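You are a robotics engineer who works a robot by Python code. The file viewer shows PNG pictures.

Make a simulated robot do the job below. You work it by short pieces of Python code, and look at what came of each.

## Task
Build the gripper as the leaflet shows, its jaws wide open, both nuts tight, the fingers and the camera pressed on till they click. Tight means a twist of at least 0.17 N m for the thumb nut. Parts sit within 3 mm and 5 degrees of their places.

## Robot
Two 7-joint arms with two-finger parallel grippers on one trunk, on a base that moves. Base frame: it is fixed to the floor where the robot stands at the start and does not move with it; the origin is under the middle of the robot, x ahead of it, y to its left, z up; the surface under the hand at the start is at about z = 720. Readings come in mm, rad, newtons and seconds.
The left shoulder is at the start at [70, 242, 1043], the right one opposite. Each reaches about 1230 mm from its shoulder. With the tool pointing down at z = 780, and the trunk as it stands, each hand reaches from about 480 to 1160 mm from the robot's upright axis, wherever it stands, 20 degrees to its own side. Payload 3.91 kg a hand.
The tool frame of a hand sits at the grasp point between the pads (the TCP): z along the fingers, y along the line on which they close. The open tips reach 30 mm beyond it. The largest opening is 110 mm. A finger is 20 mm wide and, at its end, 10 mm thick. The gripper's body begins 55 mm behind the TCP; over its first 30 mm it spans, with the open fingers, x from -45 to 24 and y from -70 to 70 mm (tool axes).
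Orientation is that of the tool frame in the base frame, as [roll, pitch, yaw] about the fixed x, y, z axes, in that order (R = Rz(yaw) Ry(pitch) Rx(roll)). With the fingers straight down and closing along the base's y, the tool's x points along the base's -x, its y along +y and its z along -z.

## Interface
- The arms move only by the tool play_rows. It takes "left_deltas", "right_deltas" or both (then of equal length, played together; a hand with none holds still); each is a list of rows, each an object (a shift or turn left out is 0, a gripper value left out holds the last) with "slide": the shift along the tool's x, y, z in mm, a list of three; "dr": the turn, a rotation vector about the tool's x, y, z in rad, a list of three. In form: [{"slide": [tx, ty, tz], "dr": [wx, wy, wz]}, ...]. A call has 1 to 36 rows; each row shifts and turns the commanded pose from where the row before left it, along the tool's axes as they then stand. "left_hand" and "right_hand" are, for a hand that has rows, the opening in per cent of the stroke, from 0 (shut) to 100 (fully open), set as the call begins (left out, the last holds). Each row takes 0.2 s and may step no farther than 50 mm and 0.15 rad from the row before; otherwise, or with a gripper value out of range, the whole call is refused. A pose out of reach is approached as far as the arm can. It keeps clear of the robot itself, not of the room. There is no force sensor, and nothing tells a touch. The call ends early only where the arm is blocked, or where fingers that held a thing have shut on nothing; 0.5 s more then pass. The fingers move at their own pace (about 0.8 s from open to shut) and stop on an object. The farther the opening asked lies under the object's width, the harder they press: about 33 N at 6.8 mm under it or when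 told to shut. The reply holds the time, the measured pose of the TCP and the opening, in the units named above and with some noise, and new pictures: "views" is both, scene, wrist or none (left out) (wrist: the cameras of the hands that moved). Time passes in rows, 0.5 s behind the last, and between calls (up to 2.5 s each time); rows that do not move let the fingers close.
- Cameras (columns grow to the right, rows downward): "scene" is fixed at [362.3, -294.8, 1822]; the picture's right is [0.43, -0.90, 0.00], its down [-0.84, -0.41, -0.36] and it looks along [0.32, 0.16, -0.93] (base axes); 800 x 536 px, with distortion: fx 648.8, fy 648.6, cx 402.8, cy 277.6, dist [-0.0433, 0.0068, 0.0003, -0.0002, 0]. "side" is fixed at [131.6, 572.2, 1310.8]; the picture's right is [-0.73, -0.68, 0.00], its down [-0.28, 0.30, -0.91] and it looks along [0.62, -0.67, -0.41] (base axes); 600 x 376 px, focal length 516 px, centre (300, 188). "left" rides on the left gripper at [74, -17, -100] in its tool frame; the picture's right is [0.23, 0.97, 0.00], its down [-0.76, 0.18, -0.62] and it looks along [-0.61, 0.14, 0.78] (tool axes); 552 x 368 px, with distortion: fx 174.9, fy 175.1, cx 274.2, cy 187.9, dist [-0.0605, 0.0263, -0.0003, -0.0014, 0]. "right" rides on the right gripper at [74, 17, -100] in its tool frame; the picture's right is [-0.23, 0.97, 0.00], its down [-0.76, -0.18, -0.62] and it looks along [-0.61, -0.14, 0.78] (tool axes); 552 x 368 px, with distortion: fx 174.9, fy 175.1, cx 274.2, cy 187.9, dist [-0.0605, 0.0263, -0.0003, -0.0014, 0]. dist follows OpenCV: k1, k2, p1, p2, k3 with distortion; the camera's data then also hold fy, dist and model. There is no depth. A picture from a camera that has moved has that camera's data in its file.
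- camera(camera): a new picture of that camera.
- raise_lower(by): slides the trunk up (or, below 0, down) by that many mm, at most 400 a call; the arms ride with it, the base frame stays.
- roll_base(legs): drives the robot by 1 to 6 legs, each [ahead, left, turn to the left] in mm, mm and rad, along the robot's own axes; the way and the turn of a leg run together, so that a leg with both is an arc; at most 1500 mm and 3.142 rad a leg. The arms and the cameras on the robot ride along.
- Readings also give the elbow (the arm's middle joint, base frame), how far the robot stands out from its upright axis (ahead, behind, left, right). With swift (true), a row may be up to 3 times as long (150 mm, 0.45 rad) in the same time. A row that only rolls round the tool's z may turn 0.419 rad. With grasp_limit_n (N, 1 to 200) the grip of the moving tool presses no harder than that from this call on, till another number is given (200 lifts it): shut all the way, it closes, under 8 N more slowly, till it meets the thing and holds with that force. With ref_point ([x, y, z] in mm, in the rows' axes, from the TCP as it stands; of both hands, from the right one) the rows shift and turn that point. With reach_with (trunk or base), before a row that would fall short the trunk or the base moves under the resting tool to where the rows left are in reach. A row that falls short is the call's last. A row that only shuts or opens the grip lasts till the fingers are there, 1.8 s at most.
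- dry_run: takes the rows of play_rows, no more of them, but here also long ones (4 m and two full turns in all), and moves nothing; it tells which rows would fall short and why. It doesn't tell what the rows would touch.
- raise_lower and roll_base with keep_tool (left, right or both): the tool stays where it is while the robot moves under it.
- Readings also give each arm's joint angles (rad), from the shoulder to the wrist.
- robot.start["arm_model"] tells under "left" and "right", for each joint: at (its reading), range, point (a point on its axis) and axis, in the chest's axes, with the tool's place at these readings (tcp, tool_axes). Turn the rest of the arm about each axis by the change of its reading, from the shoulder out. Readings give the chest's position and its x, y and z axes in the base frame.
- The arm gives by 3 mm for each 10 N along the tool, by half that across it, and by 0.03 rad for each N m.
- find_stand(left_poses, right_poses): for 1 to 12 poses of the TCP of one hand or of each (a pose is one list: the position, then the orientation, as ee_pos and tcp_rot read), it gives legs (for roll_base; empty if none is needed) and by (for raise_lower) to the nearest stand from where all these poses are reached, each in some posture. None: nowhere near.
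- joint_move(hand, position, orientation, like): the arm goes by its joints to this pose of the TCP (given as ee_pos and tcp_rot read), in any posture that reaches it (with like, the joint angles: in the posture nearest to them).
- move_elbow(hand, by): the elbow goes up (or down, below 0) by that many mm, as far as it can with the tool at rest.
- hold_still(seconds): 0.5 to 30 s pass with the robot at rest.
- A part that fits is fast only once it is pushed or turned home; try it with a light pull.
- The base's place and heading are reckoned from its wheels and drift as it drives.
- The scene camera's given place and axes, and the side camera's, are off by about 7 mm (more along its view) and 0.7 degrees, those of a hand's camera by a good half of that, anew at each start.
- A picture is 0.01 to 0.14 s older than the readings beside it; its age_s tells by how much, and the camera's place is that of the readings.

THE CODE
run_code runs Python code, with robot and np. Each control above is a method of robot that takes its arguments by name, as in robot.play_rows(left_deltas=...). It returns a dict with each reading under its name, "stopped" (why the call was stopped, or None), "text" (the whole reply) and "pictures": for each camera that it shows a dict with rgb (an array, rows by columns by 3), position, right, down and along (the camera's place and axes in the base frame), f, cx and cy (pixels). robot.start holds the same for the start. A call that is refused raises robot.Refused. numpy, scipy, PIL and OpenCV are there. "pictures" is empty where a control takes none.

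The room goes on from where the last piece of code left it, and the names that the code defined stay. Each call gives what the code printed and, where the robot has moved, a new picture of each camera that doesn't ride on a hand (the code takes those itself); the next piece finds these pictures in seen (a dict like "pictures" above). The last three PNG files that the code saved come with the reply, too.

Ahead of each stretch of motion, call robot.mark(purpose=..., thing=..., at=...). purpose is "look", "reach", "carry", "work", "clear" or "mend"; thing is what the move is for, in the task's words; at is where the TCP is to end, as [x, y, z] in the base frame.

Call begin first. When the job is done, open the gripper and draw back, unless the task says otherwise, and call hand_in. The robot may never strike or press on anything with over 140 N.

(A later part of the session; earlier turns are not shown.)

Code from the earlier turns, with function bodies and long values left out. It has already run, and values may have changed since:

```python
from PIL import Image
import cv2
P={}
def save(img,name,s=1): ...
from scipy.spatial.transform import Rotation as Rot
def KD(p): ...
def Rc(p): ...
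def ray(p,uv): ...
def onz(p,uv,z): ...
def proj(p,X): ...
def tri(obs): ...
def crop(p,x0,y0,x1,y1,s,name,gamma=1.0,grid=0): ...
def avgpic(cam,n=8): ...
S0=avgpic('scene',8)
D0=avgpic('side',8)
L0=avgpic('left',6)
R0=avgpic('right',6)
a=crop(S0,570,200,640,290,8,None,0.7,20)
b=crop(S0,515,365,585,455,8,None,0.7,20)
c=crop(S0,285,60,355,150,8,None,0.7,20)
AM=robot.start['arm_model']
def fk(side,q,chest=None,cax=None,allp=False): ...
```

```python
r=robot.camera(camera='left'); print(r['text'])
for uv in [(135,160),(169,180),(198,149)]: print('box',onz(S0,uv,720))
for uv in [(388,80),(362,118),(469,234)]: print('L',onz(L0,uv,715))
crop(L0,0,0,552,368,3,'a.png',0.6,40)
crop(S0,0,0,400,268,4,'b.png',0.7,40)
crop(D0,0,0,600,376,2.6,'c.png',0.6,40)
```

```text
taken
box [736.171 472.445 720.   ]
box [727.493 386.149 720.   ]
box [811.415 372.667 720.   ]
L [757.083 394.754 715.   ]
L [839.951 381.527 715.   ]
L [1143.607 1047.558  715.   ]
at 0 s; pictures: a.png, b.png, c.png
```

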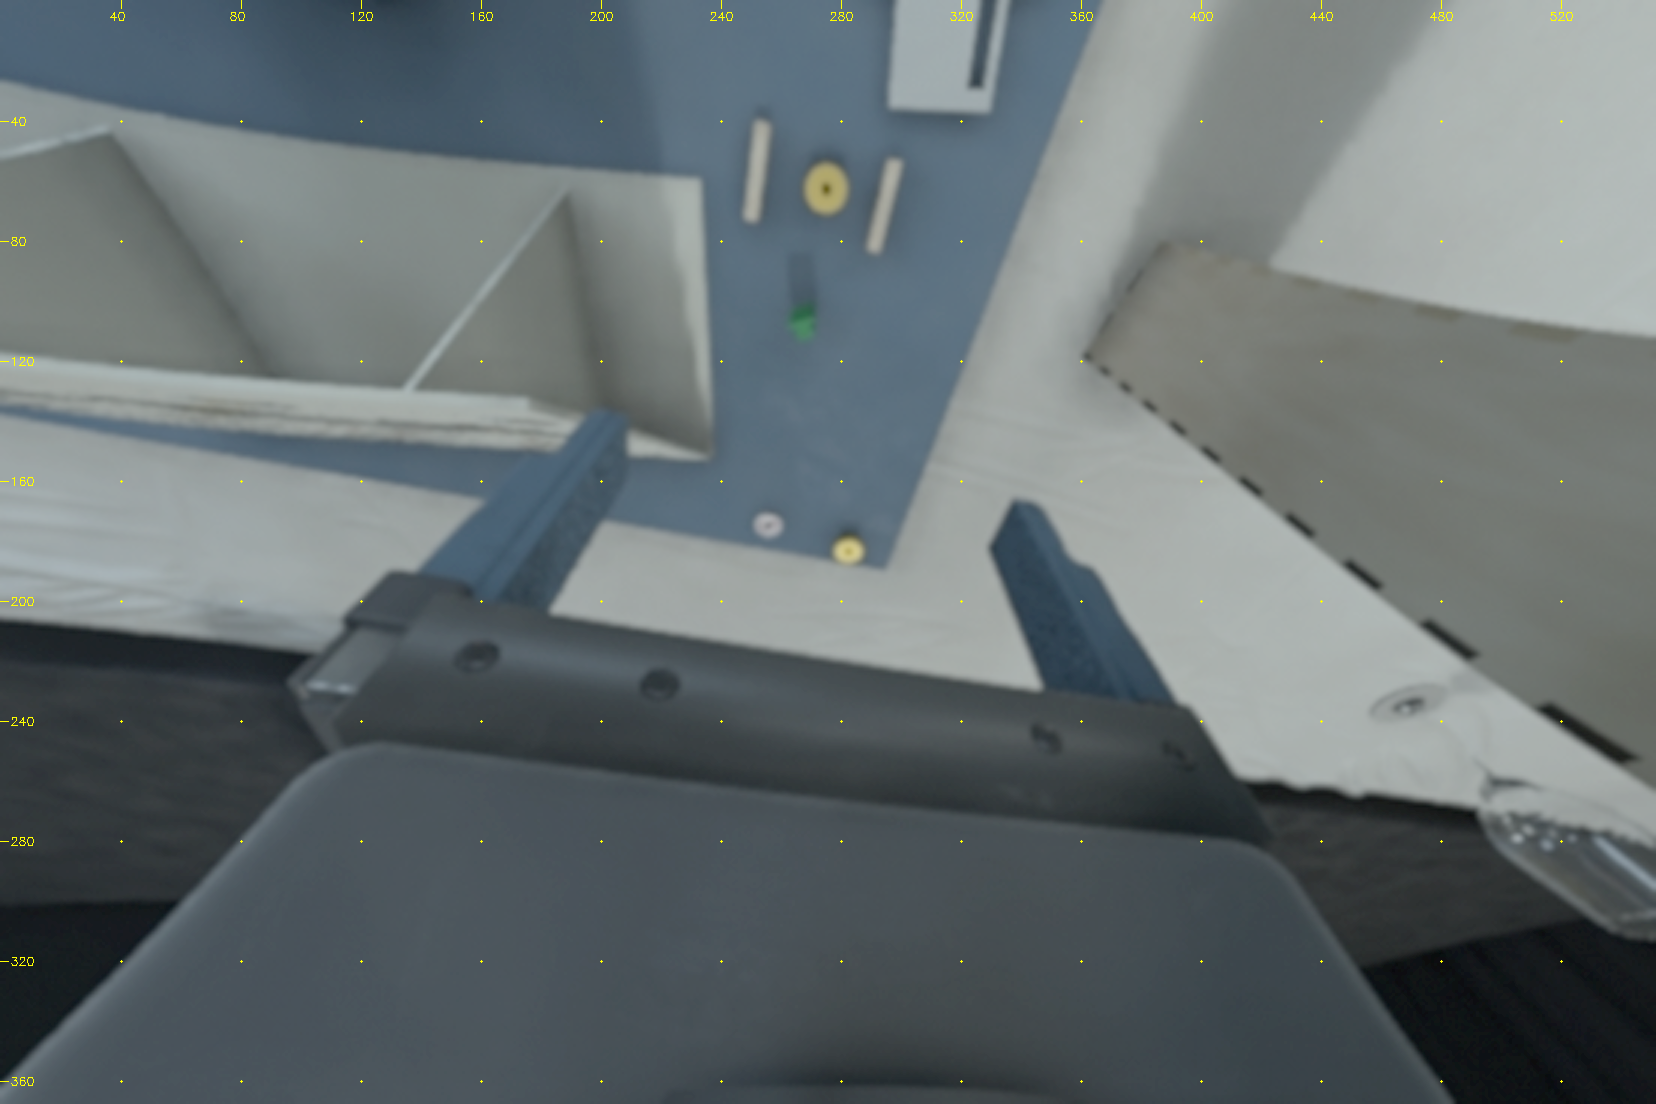

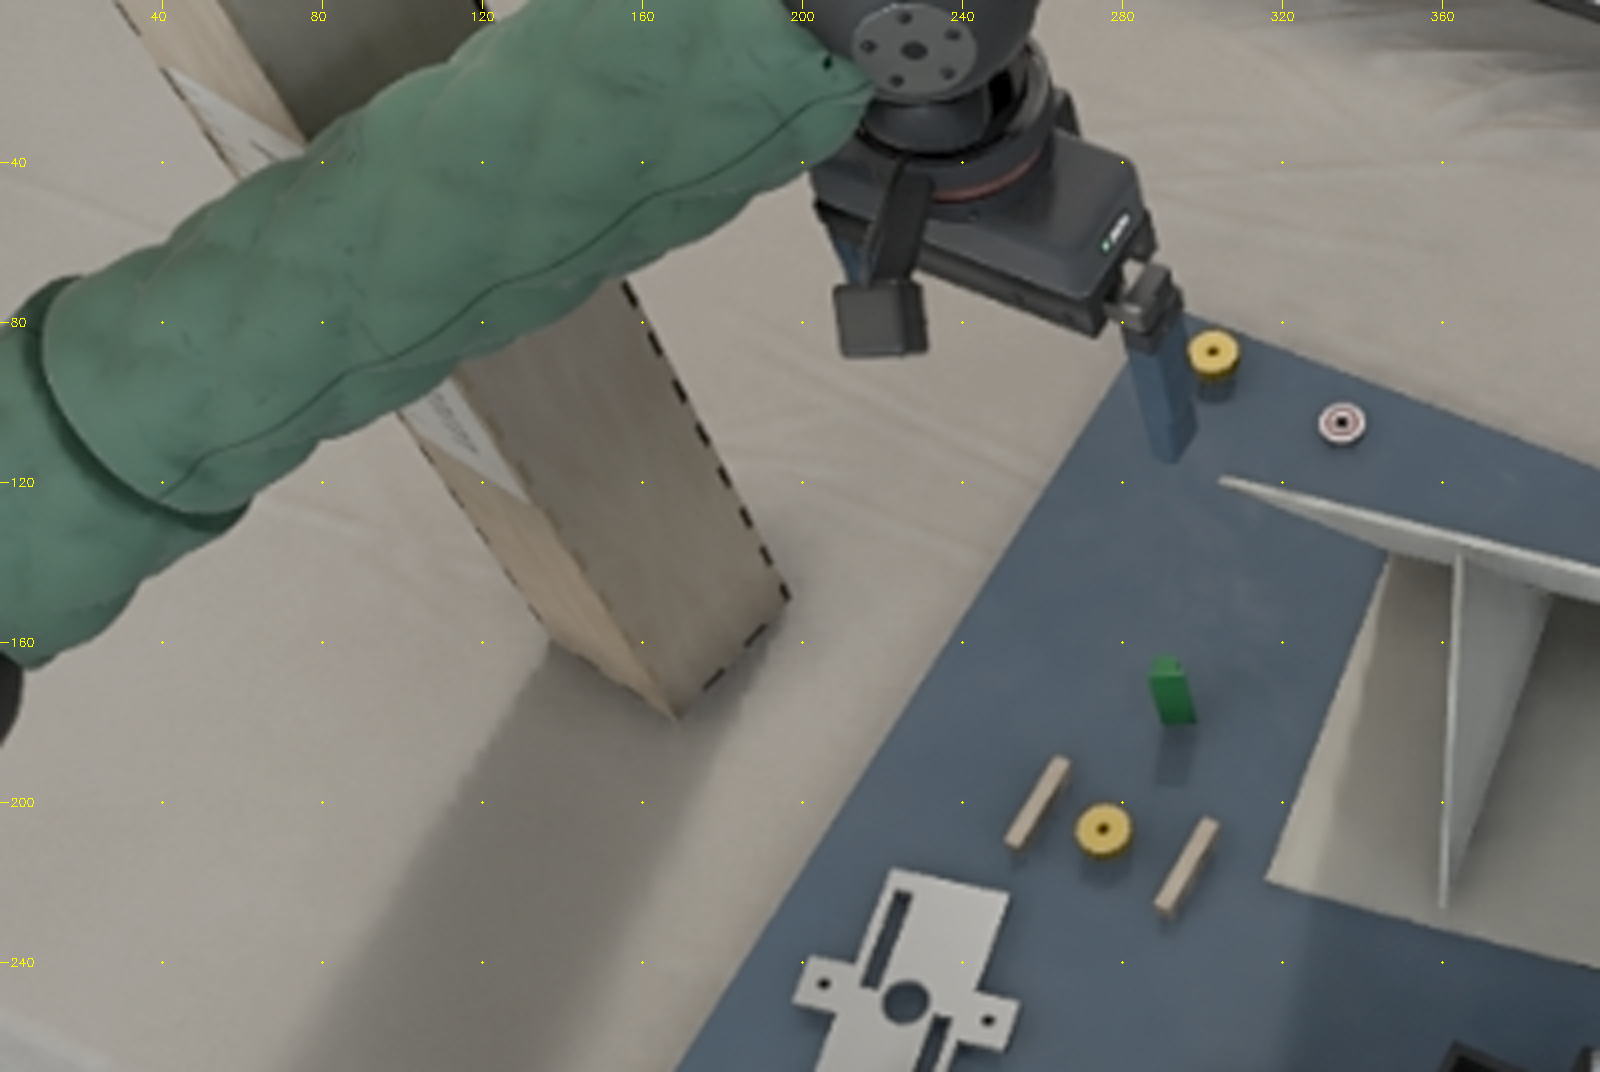

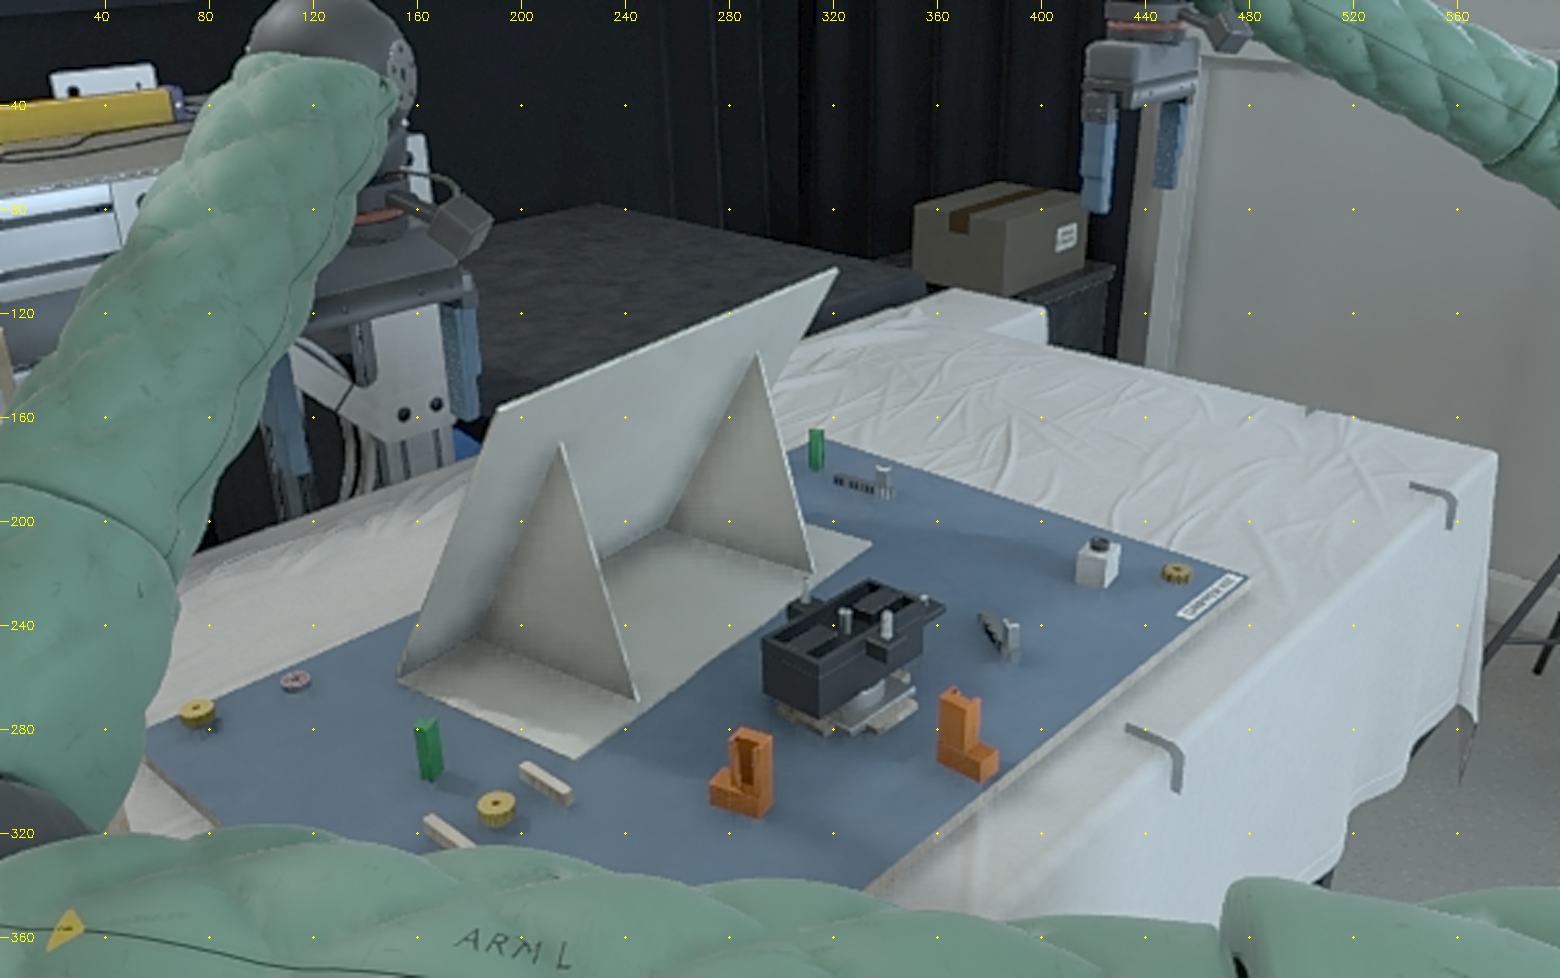

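```python
for z in [1000,1050,1100,1150]: print(z,proj(D0,[820,375,z]),proj(S0,[730,388,z]),proj(S0,[738,474,z]))
def eul2R(e): return Rot.from_euler('xyz',e).as_matrix()
def R2eul(R): return Rot.from_matrix(R).as_euler('xyz')
st=robot.start
CM={}
for s,p in [('left',L0),('right',R0)]:
    Rt=eul2R(st[s+'_tcp_rot']); CM[s]=(Rt.T@(p['position']-np.array(st[s+'_ee_pos'])), Rc(p)@Rt); print(s,CM[s])
TL=np.array([820,92,990.]);TR=np.array([888,-321,990.]);BL=np.array([966,116,731.])
eu=(TL-TR);W=np.linalg.norm(eu);eu/=W; ev=BL-TL;ev-=eu*(ev@eu);H=np.linalg.norm(ev);ev/=H; nn=np.cross(ev,eu); print(W,H,nn)
# obstacle points
obs=[TR+eu*u+ev*v for u in np.linspace(0,W,29) for v in np.linspace(0,H,21)]
hb=np.array([-nn[0],-nn[1],0]);hb/=np.linalg.norm(hb)
for u in [0.2*W,0.8*W]:
    a=TR+eu*u+ev*50;b=TR+eu*u+ev*H+hb*185
    obs+= [a+(b-a)*t for t in np.linspace(0,1,15)]
STAND=np.array(obs)
BOX=np.array([[x,y,z] for x in np.linspace(730,840,5) for y in np.linspace(372,480,5) for z in np.linspace(720,1090,16)])
def segd(Pts,a,b):
    d=b-a;t=np.clip((Pts-a)@d/(d@d),0,1);return np.linalg.norm(Pts-a-np.outer(t,d),axis=1)
def boxd(Pl,lo,hi):
    d=np.maximum(np.array(lo)-Pl,Pl-np.array(hi));return np.linalg.norm(np.maximum(d,0),axis=1)+np.minimum(d.max(1),0)
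def toolclear(side,pos,R,O,w=110):
    Pl=(O-pos)@R; sy=-17 if side=='left' else 17
    return min(boxd(Pl,[-12,-w/2-15,-55],[12,w/2+15,30]).min(),boxd(Pl,[-47,-72,-125],[30,72,-55]).min(),
       (segd(Pl,np.array([0,0,-120.]),np.array([0,0,-190.]))-55).min(),(segd(Pl,np.array([82,sy,-112.]),np.array([45,sy,-135.]))-26).min())
def armclear(side,pts,O):
    return min((segd(O,pts[1],pts[3])-70).min(),(segd(O,pts[3],pts[5])-62).min())
mask=np.full((368,552),255,np.uint8)
cv2.fillPoly(mask,[np.array([(55,368),(108,295),(135,238),(152,232),(180,190),(203,166),(218,185),(200,232),(362,207),(337,137),(375,153),(412,195),(432,212),(450,245),(445,262),(542,368)])],0)
mask[0]=0;mask[-1]=0;mask[:,0]=0;mask[:,-1]=0
from scipy import ndimage as ndi
big=np.zeros((368+1000,552+1000),np.uint8);big[500:868,500:1052]=mask
SD=ndi.distance_transform_edt(big>0)-ndi.distance_transform_edt(big==0)
def camof(side,pos,R):
    p=dict(R0 if side=='right' else L0);p['position']=pos+R@CM[side][0];M=CM[side][1]@R.T;p['right'],p['down'],p['along']=M;return p
G=np.array([TR+eu*u+ev*v for v in np.linspace(15,H-15,5) for u in np.linspace(15,W-15,7)])
def view(side,pos,R,G=G):
    p=camof(side,pos,R);c=(G-p['position'])@Rc(p).T
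    def pr(c):
        n=c[:,:2]/np.maximum(c[:,2:],1);r2=np.minimum((n**2).sum(1,keepdims=True),4);return n*(1-.0605*r2+.0263*r2*r2)*175+[274,188]
    uv=pr(c);J=np.stack([pr(c+Rc(p)@eu)-uv,pr(c+Rc(p)@ev)-uv],2)
    sv=np.linalg.svd(J,compute_uv=False)[:,1]
    u=uv[:,0] if side=='right' else 548-uv[:,0]
    sd=ndi.map_coordinates(SD,[uv[:,1]+500,u+500],order=1,mode='nearest')
    return sv,sd
from scipy.optimize import minimize, least_squares
CH=np.array([19.8,-3.5,1042.8]);CAX=Rot.from_rotvec([0.0021,0.0190,0]).as_matrix().T
print(fk('right',st['right_joint angles'],CH,CAX)[0],fk('left',st['left_joint angles'],CH,CAX)[0])
def cost(x,side='right'):
    pos,R,pts=fk(side,x[:7],CH+[0,0,x[7]*300],CAX,True)
    sv,sd=view(side,pos,R)
    vis=1/(1+np.exp(-np.clip(sd/8,-30,30)))
    c=-np.mean(np.sqrt(np.minimum(sv,1.2))*vis)+0.0005*np.mean(np.maximum(-sd,0))
    cl=min(toolclear(side,pos,R,STAND),armclear(side,pts,STAND))
    return c+1e-3*max(0,35-cl)**2+1e-3*max(0,830-pos[2])**2
import time
rng=np.random.default_rng(0);res=[];t0=time.time()
bd=[(a+.06,b-.06) for a,b in AM['right']['range']]+[(-.3,1.3)];bd[3]=(0.3,2.4)
while time.time()-t0<40:
    x0=np.r_[st['right_joint angles'],rng.uniform(0,.8)];x0[1]=rng.uniform(0,.5);x0[3]=rng.uniform(.3,.8);x0[2]=rng.uniform(-2.5,-.5);x0[4]=rng.uniform(-2.8,2.8);x0[5]=1.9;x0[6]=rng.uniform(-2.9,2.9)
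    o=minimize(cost,x0,bounds=bd,method='L-BFGS-B',options=dict(maxiter=60));res.append((o.fun,o.x))
res.sort(key=lambda a:a[0]);print(len(res))
for f,x in res[:6]:
    pos,R,pts=fk('right',x[:7],CH+[0,0,x[7]*300],CAX,True);sv,sd=view('right',pos,R)
    print(f,x,pos,'z',R[:,2],'x',R[:,0],'elb',pts[3],'wr',pts[5]);print((sv*(sd>0)).reshape(5,7).round(2))
```

```text
1000 [ 20.652 210.456] [108.987  88.631] [67.769 65.89 ]
1050 [ 11.975 175.816] [94.989 67.545] [52.191 44.21 ]
1100 [  2.742 138.956] [79.631 44.379] [35.141 20.449]
1150 [-7.102 99.653] [62.709 18.82 ] [16.402 -5.699]
left (array([  72.991,  -18.578, -102.376]), array([[ 0.227,  0.974,  0.   ],
       [-0.762,  0.178, -0.623],
       [-0.606,  0.141,  0.783]]))
right (array([  73.991,   15.584, -100.635]), array([[-0.226,  0.974, -0.   ],
       [-0.762, -0.177, -0.623],
       [-0.607, -0.141,  0.782]]))
418.56062882215764 298.2834198187261 [0.857 0.141 0.496]
[ 708.806 -496.776 1089.582] [ 840.757  171.917 1029.461]
51
-0.7873308609134659 [ 1.896  0.293 -2.294  0.906 -0.884  1.654  0.056  0.374] [ 984.136 -223.346 1008.933] z [-0.326 -0.097 -0.94 ] x [ 0.882  0.328 -0.339] elb [ 587.042 -373.239 1295.187] wr [1046.135 -205.056 1187.636]
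[[0.75 0.76 0.75 0.   0.72 0.73 0.75]
 [0.73 0.74 0.73 0.71 0.7  0.72 0.74]
 [0.7  0.71 0.7  0.69 0.69 0.71 0.74]
 [0.67 0.67 0.67 0.68 0.7  0.72 0.74]
 [0.67 0.67 0.68 0.69 0.71 0.73 0.76]]
-0.7873121476612155 [ 1.602  0.391 -1.713  0.908 -1.397  1.815  0.162  0.605] [ 983.84  -222.87  1008.873] z [-0.324 -0.098 -0.941] x [ 0.881  0.331 -0.338] elb [ 593.643 -415.687 1230.516] wr [1045.415 -204.295 1187.693]
[[0.75 0.76 0.75 0.   0.72 0.73 0.75]
 [0.73 0.74 0.73 0.72 0.7  0.72 0.74]
 [0.7  0.71 0.7  0.69 0.69 0.72 0.74]
 [0.67 0.67 0.67 0.68 0.7  0.72 0.75]
 [0.67 0.67 0.67 0.69 0.71 0.73 0.77]]
-0.7873027797332475 [ 1.546  0.391 -1.579  0.901 -1.504  1.875  0.165  0.602] [ 984.702 -223.018 1008.851] z [-0.327 -0.098 -0.94 ] x [ 0.88   0.331 -0.341] elb [ 593.384 -415.651 1205.992] wr [1046.913 -204.495 1187.455]
[[0.74 0.76 0.75 0.   0.72 0.73 0.75]
 [0.73 0.74 0.73 0.71 0.7  0.72 0.74]
 [0.7  0.71 0.7  0.69 0.69 0.72 0.74]
 [0.67 0.67 0.67 0.68 0.7  0.72 0.75]
 [0.67 0.67 0.68 0.69 0.71 0.73 0.77]]
-0.7872123969606031 [ 1.174  0.457 -2.066  1.735  2.626  1.261 -1.224  1.3  ] [761.003  -0.646 904.755] z [ 0.96   0.206 -0.189] x [-0.146 -0.21  -0.967] elb [ 531.627 -453.028 1219.206] wr [578.53  -39.655 940.735]
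[[0.75 0.73 0.72 0.   0.75 0.76 0.74]
 [0.74 0.72 0.7  0.72 0.73 0.74 0.72]
 [0.74 0.72 0.69 0.69 0.7  0.7  0.69]
 [0.75 0.72 0.7  0.68 0.67 0.67 0.66]
 [0.76 0.73 0.71 0.69 0.67 0.66 0.67]]
-0.7799525283897359 [ 1.368  0.178 -1.724  0.452 -1.485  1.706 -0.086  1.3  ] [1005.889 -225.967 1008.428] z [-0.381 -0.104 -0.919] x [ 0.856  0.336 -0.393] elb [ 605.038 -303.46  1313.981] wr [1078.359 -206.352 1183.002]
[[0.69 0.7  0.69 0.   0.66 0.68 0.69]
 [0.69 0.7  0.7  0.68 0.67 0.68 0.7 ]
 [0.69 0.7  0.69 0.68 0.68 0.69 0.71]
 [0.68 0.68 0.69 0.69 0.69 0.7  0.73]
 [0.69 0.69 0.7  0.7  0.7  0.72 0.76]]
-0.779422989861678 [ 1.863  0.164 -2.505  0.705 -0.688  1.702 -0.112  0.432] [1007.946 -223.801 1010.713] z [-0.381 -0.11  -0.918] x [ 0.85   0.35  -0.395] elb [ 603.719 -310.213 1293.947] wr [1080.458 -202.979 1185.13 ]
[[0.67 0.69 0.69 0.   0.67 0.68 0.69]
 [0.68 0.69 0.69 0.68 0.68 0.69 0.7 ]
 [0.67 0.69 0.69 0.69 0.69 0.69 0.71]
 [0.66 0.68 0.68 0.69 0.69 0.7  0.73]
 [0.67 0.68 0.69 0.7  0.71 0.73 0.77]]
at 0 s; pictures: none, as the robot has not moved
```

```python
from scipy.spatial.transform import Slerp
CMD={s:(np.array(st[s+'_ee_pos'],float),eul2R(st[s+'_tcp_rot'])) for s in ['left','right']}
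LAST=st; LOG=[]
def meas(side,r=None):
    r=r or LAST; return np.array(r[side+'_ee_pos'],float),eul2R(r[side+'_tcp_rot'])
def Rdown(az,tilt=0):
    # tool z down, tool x toward azimuth az (deg); tilt about tool y
    a=np.radians(az);x=np.array([np.cos(a),np.sin(a),0]);z=np.array([0,0,-1.]);R=np.array([x,np.cross(z,x),z]).T
    return R@Rot.from_rotvec([0,np.radians(tilt),0]).as_matrix()
def azof(R): return np.degrees(np.arctan2(R[1,0],R[0,0]))
def path(start,wps,v=42,w=0.135,rnd=0.7,n=None,nmin=2):
    ps=[start[0]]+[np.array(a[0],float) for a in wps];Rs=[start[1]]+[a[1] for a in wps]
    T=[0]
    for i in range(len(wps)):
        vv=wps[i][2] if len(wps[i])>2 else v
        T.append(T[-1]+max(np.linalg.norm(ps[i+1]-ps[i])/vv,Rot.from_matrix(Rs[i].T@Rs[i+1]).magnitude()/w,1e-3))
    T=np.array(T);ps=np.array(ps);sl=Slerp(T,Rot.from_matrix(Rs));tot=T[-1]
    N=n or max(nmin,int(np.ceil(tot+min(1.5,tot))))
    k=np.arange(N)+.5;sp=np.minimum(1,np.minimum(k,N-k)/1.5);s=np.cumsum(sp)/sp.sum()*tot
    out=[]
    for t in np.minimum(s,tot):
        h=min(rnd,t,tot-t);tt=t+np.linspace(-h,h,9)
        out.append((np.array([np.interp(tt,T,ps[:,j]).mean() for j in range(3)]),sl(t).as_matrix()))
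    return out
def torows(start,poses):
    rows=[];p,R=start
    for p2,R2 in poses:
        rows.append(dict(slide=(R.T@(p2-p)).tolist(),dr=Rot.from_matrix(R.T@R2).as_rotvec().tolist()));p,R=p2,R2
    return rows
def status(side):
    p,R=meas(side);e=Rot.from_matrix(R@CMD[side][1].T).as_rotvec()
    print(side,'t',LAST['time_s'],'pos',p,'err',(p-CMD[side][0]).round(1),'roterr deg',np.degrees(e).round(2),'az %.1f'%azof(R),'w',LAST[side+'_gripper_width'],'q',LAST[side+'_joint angles'],'elb',LAST[side+'_elbow'],'chest',LAST['chest position'],'stop',LAST['stopped'])
def go(side,wps,width=None,views=None,dry=False,limit=None,quiet=False,**kw):
    global LAST
    poses=path(CMD[side],wps,**kw);rows=torows(CMD[side],poses);a={side+'_deltas':rows}
    if dry:
        print(len(rows),'rows; clear',min(toolclear(side,p,R,np.vstack([STAND,BOX])) for p,R in poses));print(robot.dry_run(**a)['text']);return poses
    if width is not None: a[side+'_hand']=width/1.1
    if views: a['views']=views
    if limit: a['grasp_limit_n']=limit
    LAST=robot.play_rows(**a);CMD[side]=poses[-1];LOG.append(LAST)
    if not quiet: status(side)
    if LAST['stopped']: print(LAST['text']); raise RuntimeError('stopped')
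    return LAST
robot.mark(purpose='look',thing='leaflet',at=[990,-223,1012])
LAST=robot.raise_lower(by=180);print(LAST['text'])
for s in CMD: CMD[s]=meas(s)
zl=np.array([-0.326,-0.098,-0.94]);zl/=np.linalg.norm(zl);xl=np.array([0.881,0.331,-0.338]);xl-=zl*(xl@zl);xl/=np.linalg.norm(xl);RL=np.array([xl,np.cross(zl,xl),zl]).T
wl=[([880,-360,1170],Rdown(95)),([985,-240,1070],Slerp([0,1],Rot.from_matrix([Rdown(95),RL]))(0.85).as_matrix()),([990,-223,1012],RL)]
go('right',wl,dry=True);
```

```text
time_s: 2.4
left_ee_pos: [840.4, 170.4, 1168.5]
left_tcp_rot: [3.135, -0.008, 3.138]
left_gripper_width: 110.0
left_joint angles: [1.463, 0.592, -1.059, 1.585, 1.475, -2.025, 0.942]
left_elbow: [534.8, 515.6, 1151.8]
right_ee_pos: [708.6, -497.5, 1234.4]
right_tcp_rot: [3.14, -0.001, -3.141]
right_gripper_width: 110.0
right_joint angles: [1.6, 1.166, -1.127, 1.765, -1.466, 2.026, -2.517]
right_elbow: [310.2, -727.3, 1205.3]
trunk travel left (down, up): [-629.0, 311.0]
robot x, y, heading: [-1.9, 1.8, 0.005]
stands out: [907.0, 270.0, 613.0, 820.0]
chest position: [10.5, -4.3, 1182.4]
chest axes: [[1.0, 0.0001, -0.0092], [-0.0001, 1.0, 0.0027], [0.0092, -0.0027, 1.0]]
stopped: the arm was blocked; the commanded pose is now the measured one
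23 rows; clear 71.31629162089662
every row is in reach
at 2 s; pictures: scene, side
```

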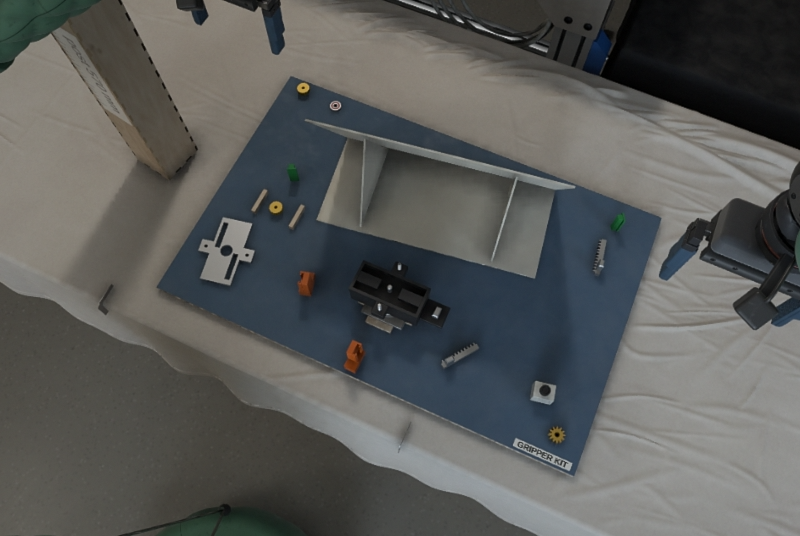

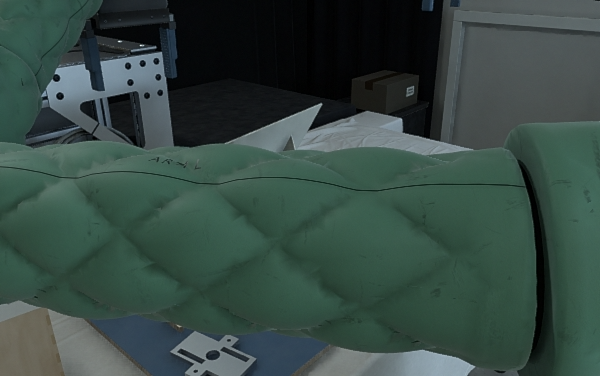

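```python
R1=avgpic('right',4);L1=avgpic('left',4);S1=avgpic('scene',8)
R1['pose']=meas('right');L1['pose']=meas('left');R0['pose']=meas('right',st);L0['pose']=meas('left',st)
robot.mark(purpose='look',thing='leaflet',at=[990,-223,1012])
r=go('right',wl,views='wrist')
p=r['pictures']['right'];pos,R=meas('right');print(R.T@(p['position']-pos))
R2=avgpic('right',16);R2['pose']=meas('right')
print(R.T@(R2['position']-pos))
crop(R2,0,0,552,368,3,'a.png',0.8)
def rect(p,o,eu,ev,W,H,s,key='rgbf'):
    u,v=np.meshgrid(np.arange(int(W*s))/s,np.arange(int(H*s))/s)
    X=o+u[...,None]*eu+v[...,None]*ev
    uv=projf(p,X.reshape(-1,3)).reshape(u.shape+(2,)).astype(np.float32)
    return cv2.remap(p[key].astype(np.float32),uv[...,0],uv[...,1],cv2.INTER_CUBIC)
def projf(p,X):
    K,D=KD(p);c=(np.atleast_2d(X)-p['position'])@Rc(p).T;z=np.maximum(c[:,2],1e-3);x=c[:,0]/z;y=c[:,1]/z;r2=x*x+y*y;k=1+D[0]*r2+D[1]*r2*r2
    return np.c_[K[0,0]*(x*k+2*D[2]*x*y+D[3]*(r2+2*x*x))+K[0,2],K[1,1]*(y*k+D[2]*(r2+2*y*y)+2*D[3]*x*y)+K[1,2]]
im=rect(R2,TR-eu*20-ev*20,eu,ev,W+40,H+40,3.5)
save(np.clip(im*1.3,0,255).astype(np.uint8),'b.png')
```

```text
right t 8.1 pos [ 987.5 -223.3 1012.5] err [-2.5 -0.3  0.5] roterr deg [ 0.06  0.1  -0.  ] az 20.6 w 110.0 q [1.637, 0.389, -1.681, 0.902, -1.398, 1.874, 0.162] elb [582.7, -413.9, 1215.1] chest [13.4, -1.7, 1183.3] stop None
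[ 74.125  17.412 -98.833]
[ 74.125  17.412 -98.833]
at 8 s; pictures: scene, side, a.png, b.png
```

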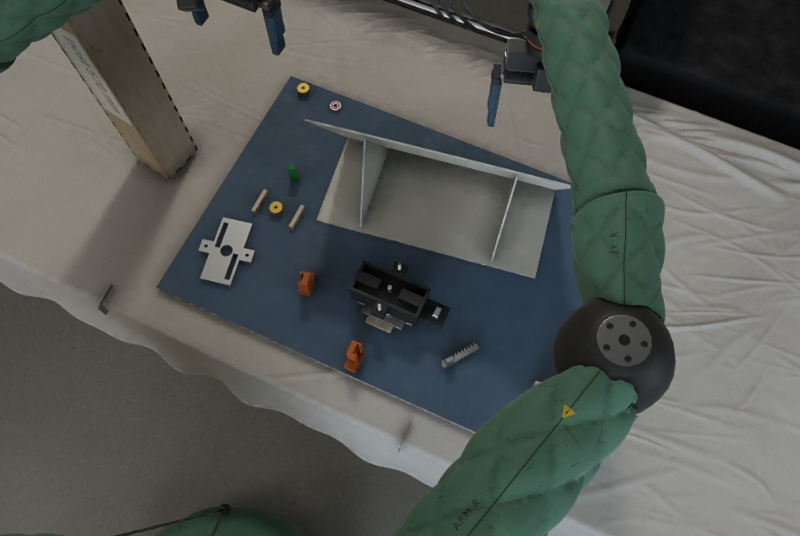

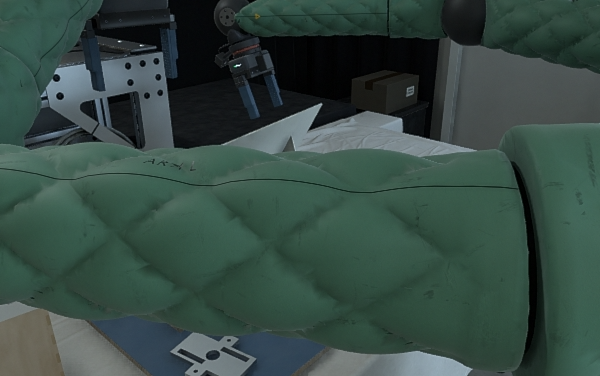

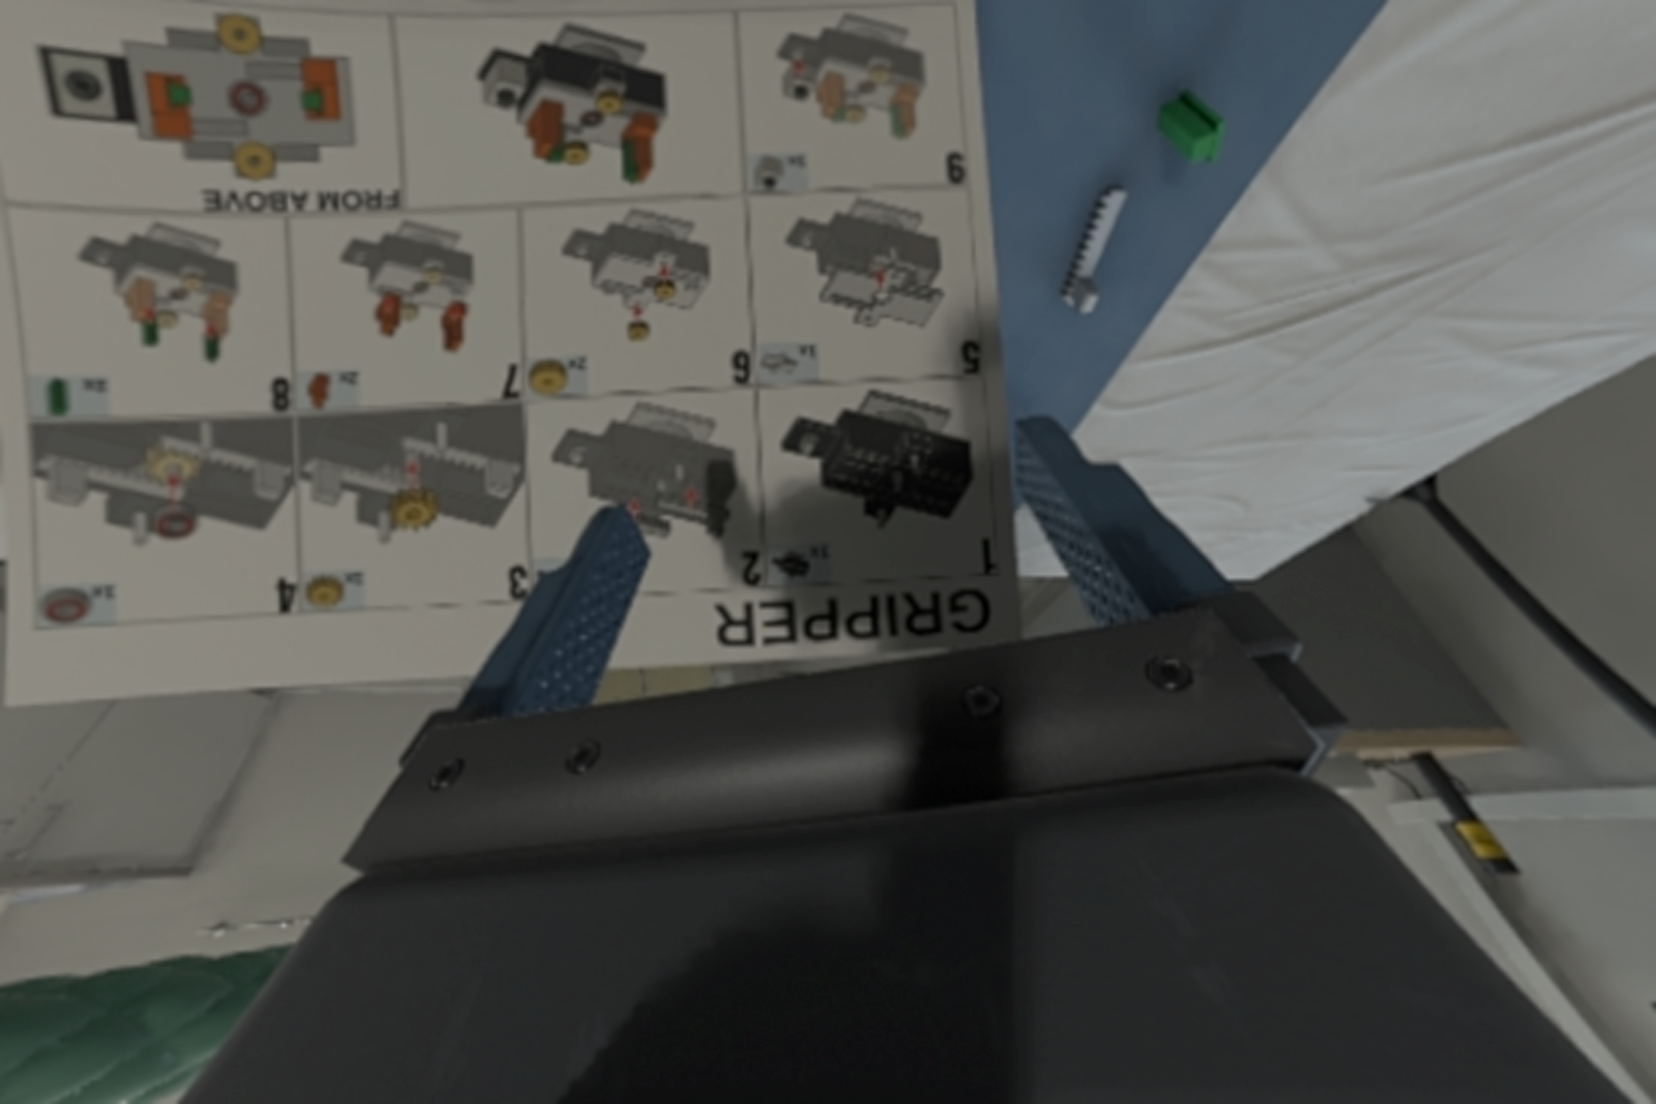

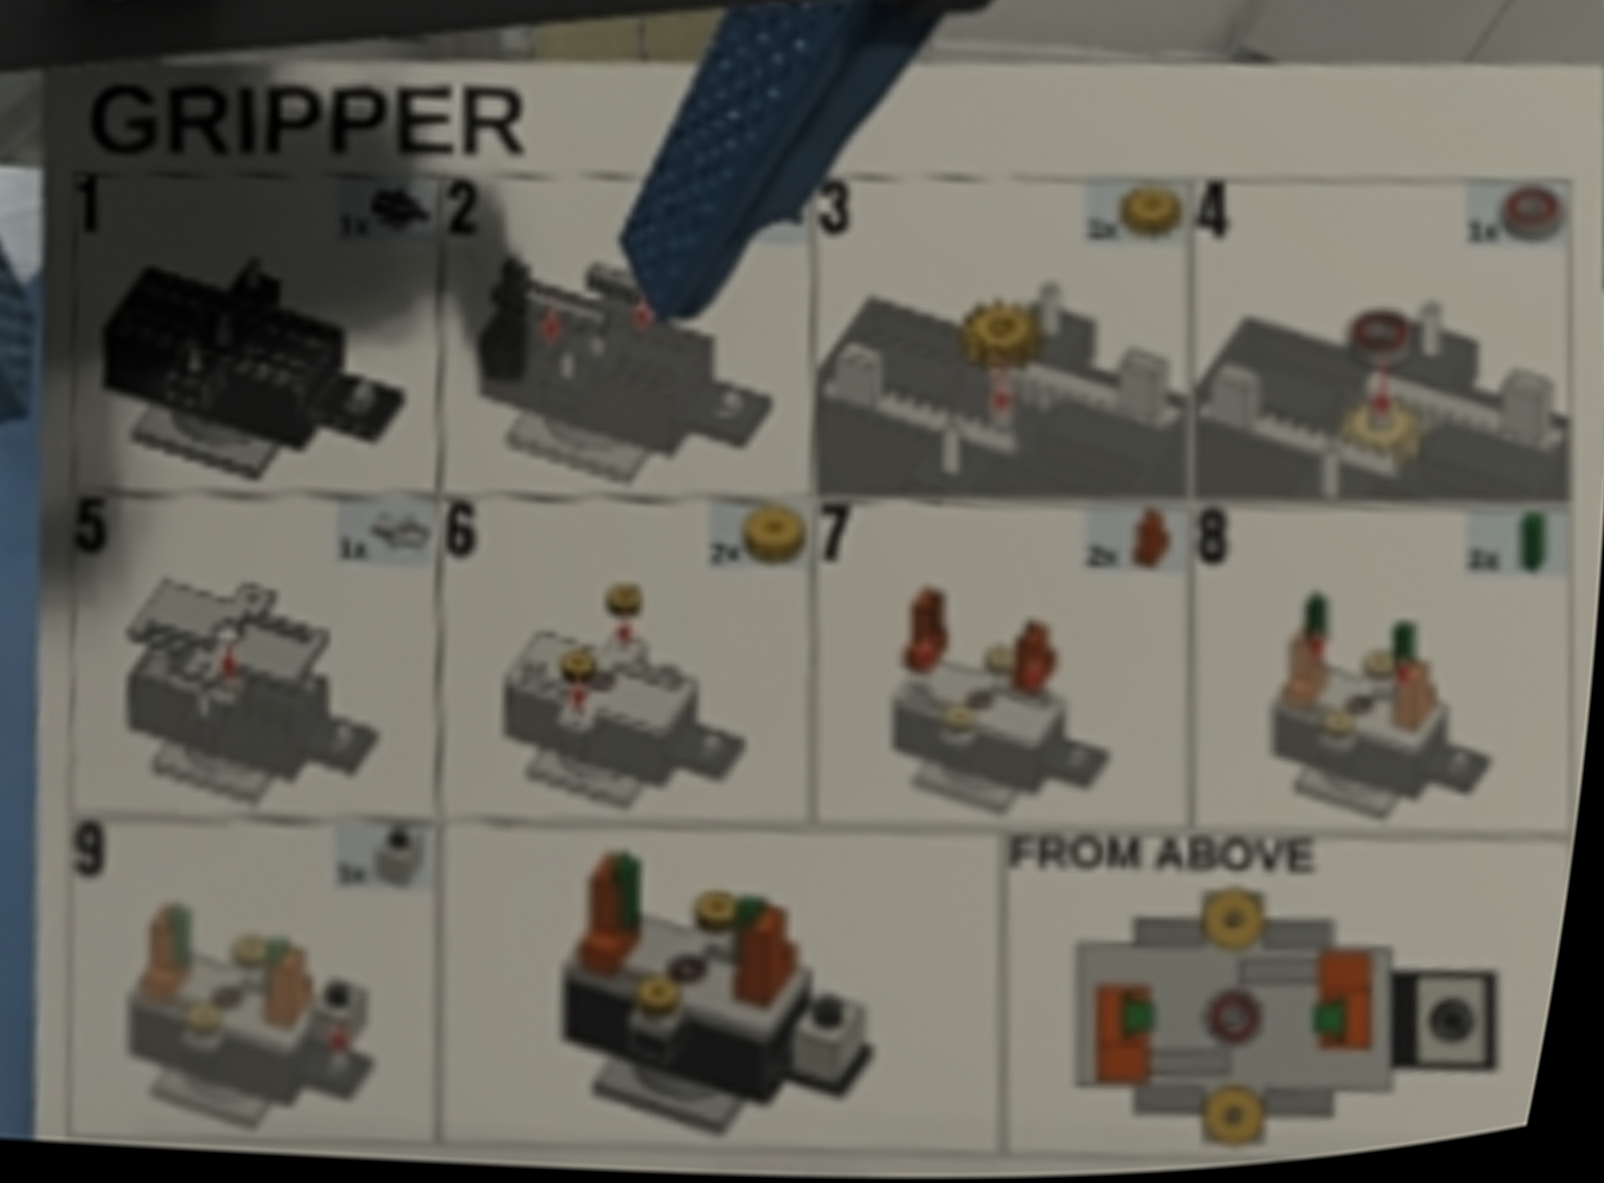

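```python
R2=avgpic('right',40);R2['pose']=meas('right')
def deconv(img,sig=0.9,it=25):
    img=img.astype(np.float32)+1;u=img.copy()
    for i in range(it): u*=cv2.GaussianBlur(img/np.maximum(cv2.GaussianBlur(u,(0,0),sig),1e-3),(0,0),sig)
    return u-1
R2['dec']=deconv(R2['rgbf'],0.9,20)
def lf(u0,v0,w,h,s,name,g=1.5):
    im=rect(R2,TR+eu*u0+ev*v0,eu,ev,w,h,s,'dec');save(np.clip(255*(np.clip(im*g,0,255)/255)**0.8,0,255).astype(np.uint8),name)
lf(125,215,300,95,6,'a.png');lf(100,30,330,95,5.5,'b.png');lf(0,122,430,95,4.5,'c.png')
```

```text
at 8 s; pictures: a.png, b.png, c.png
```

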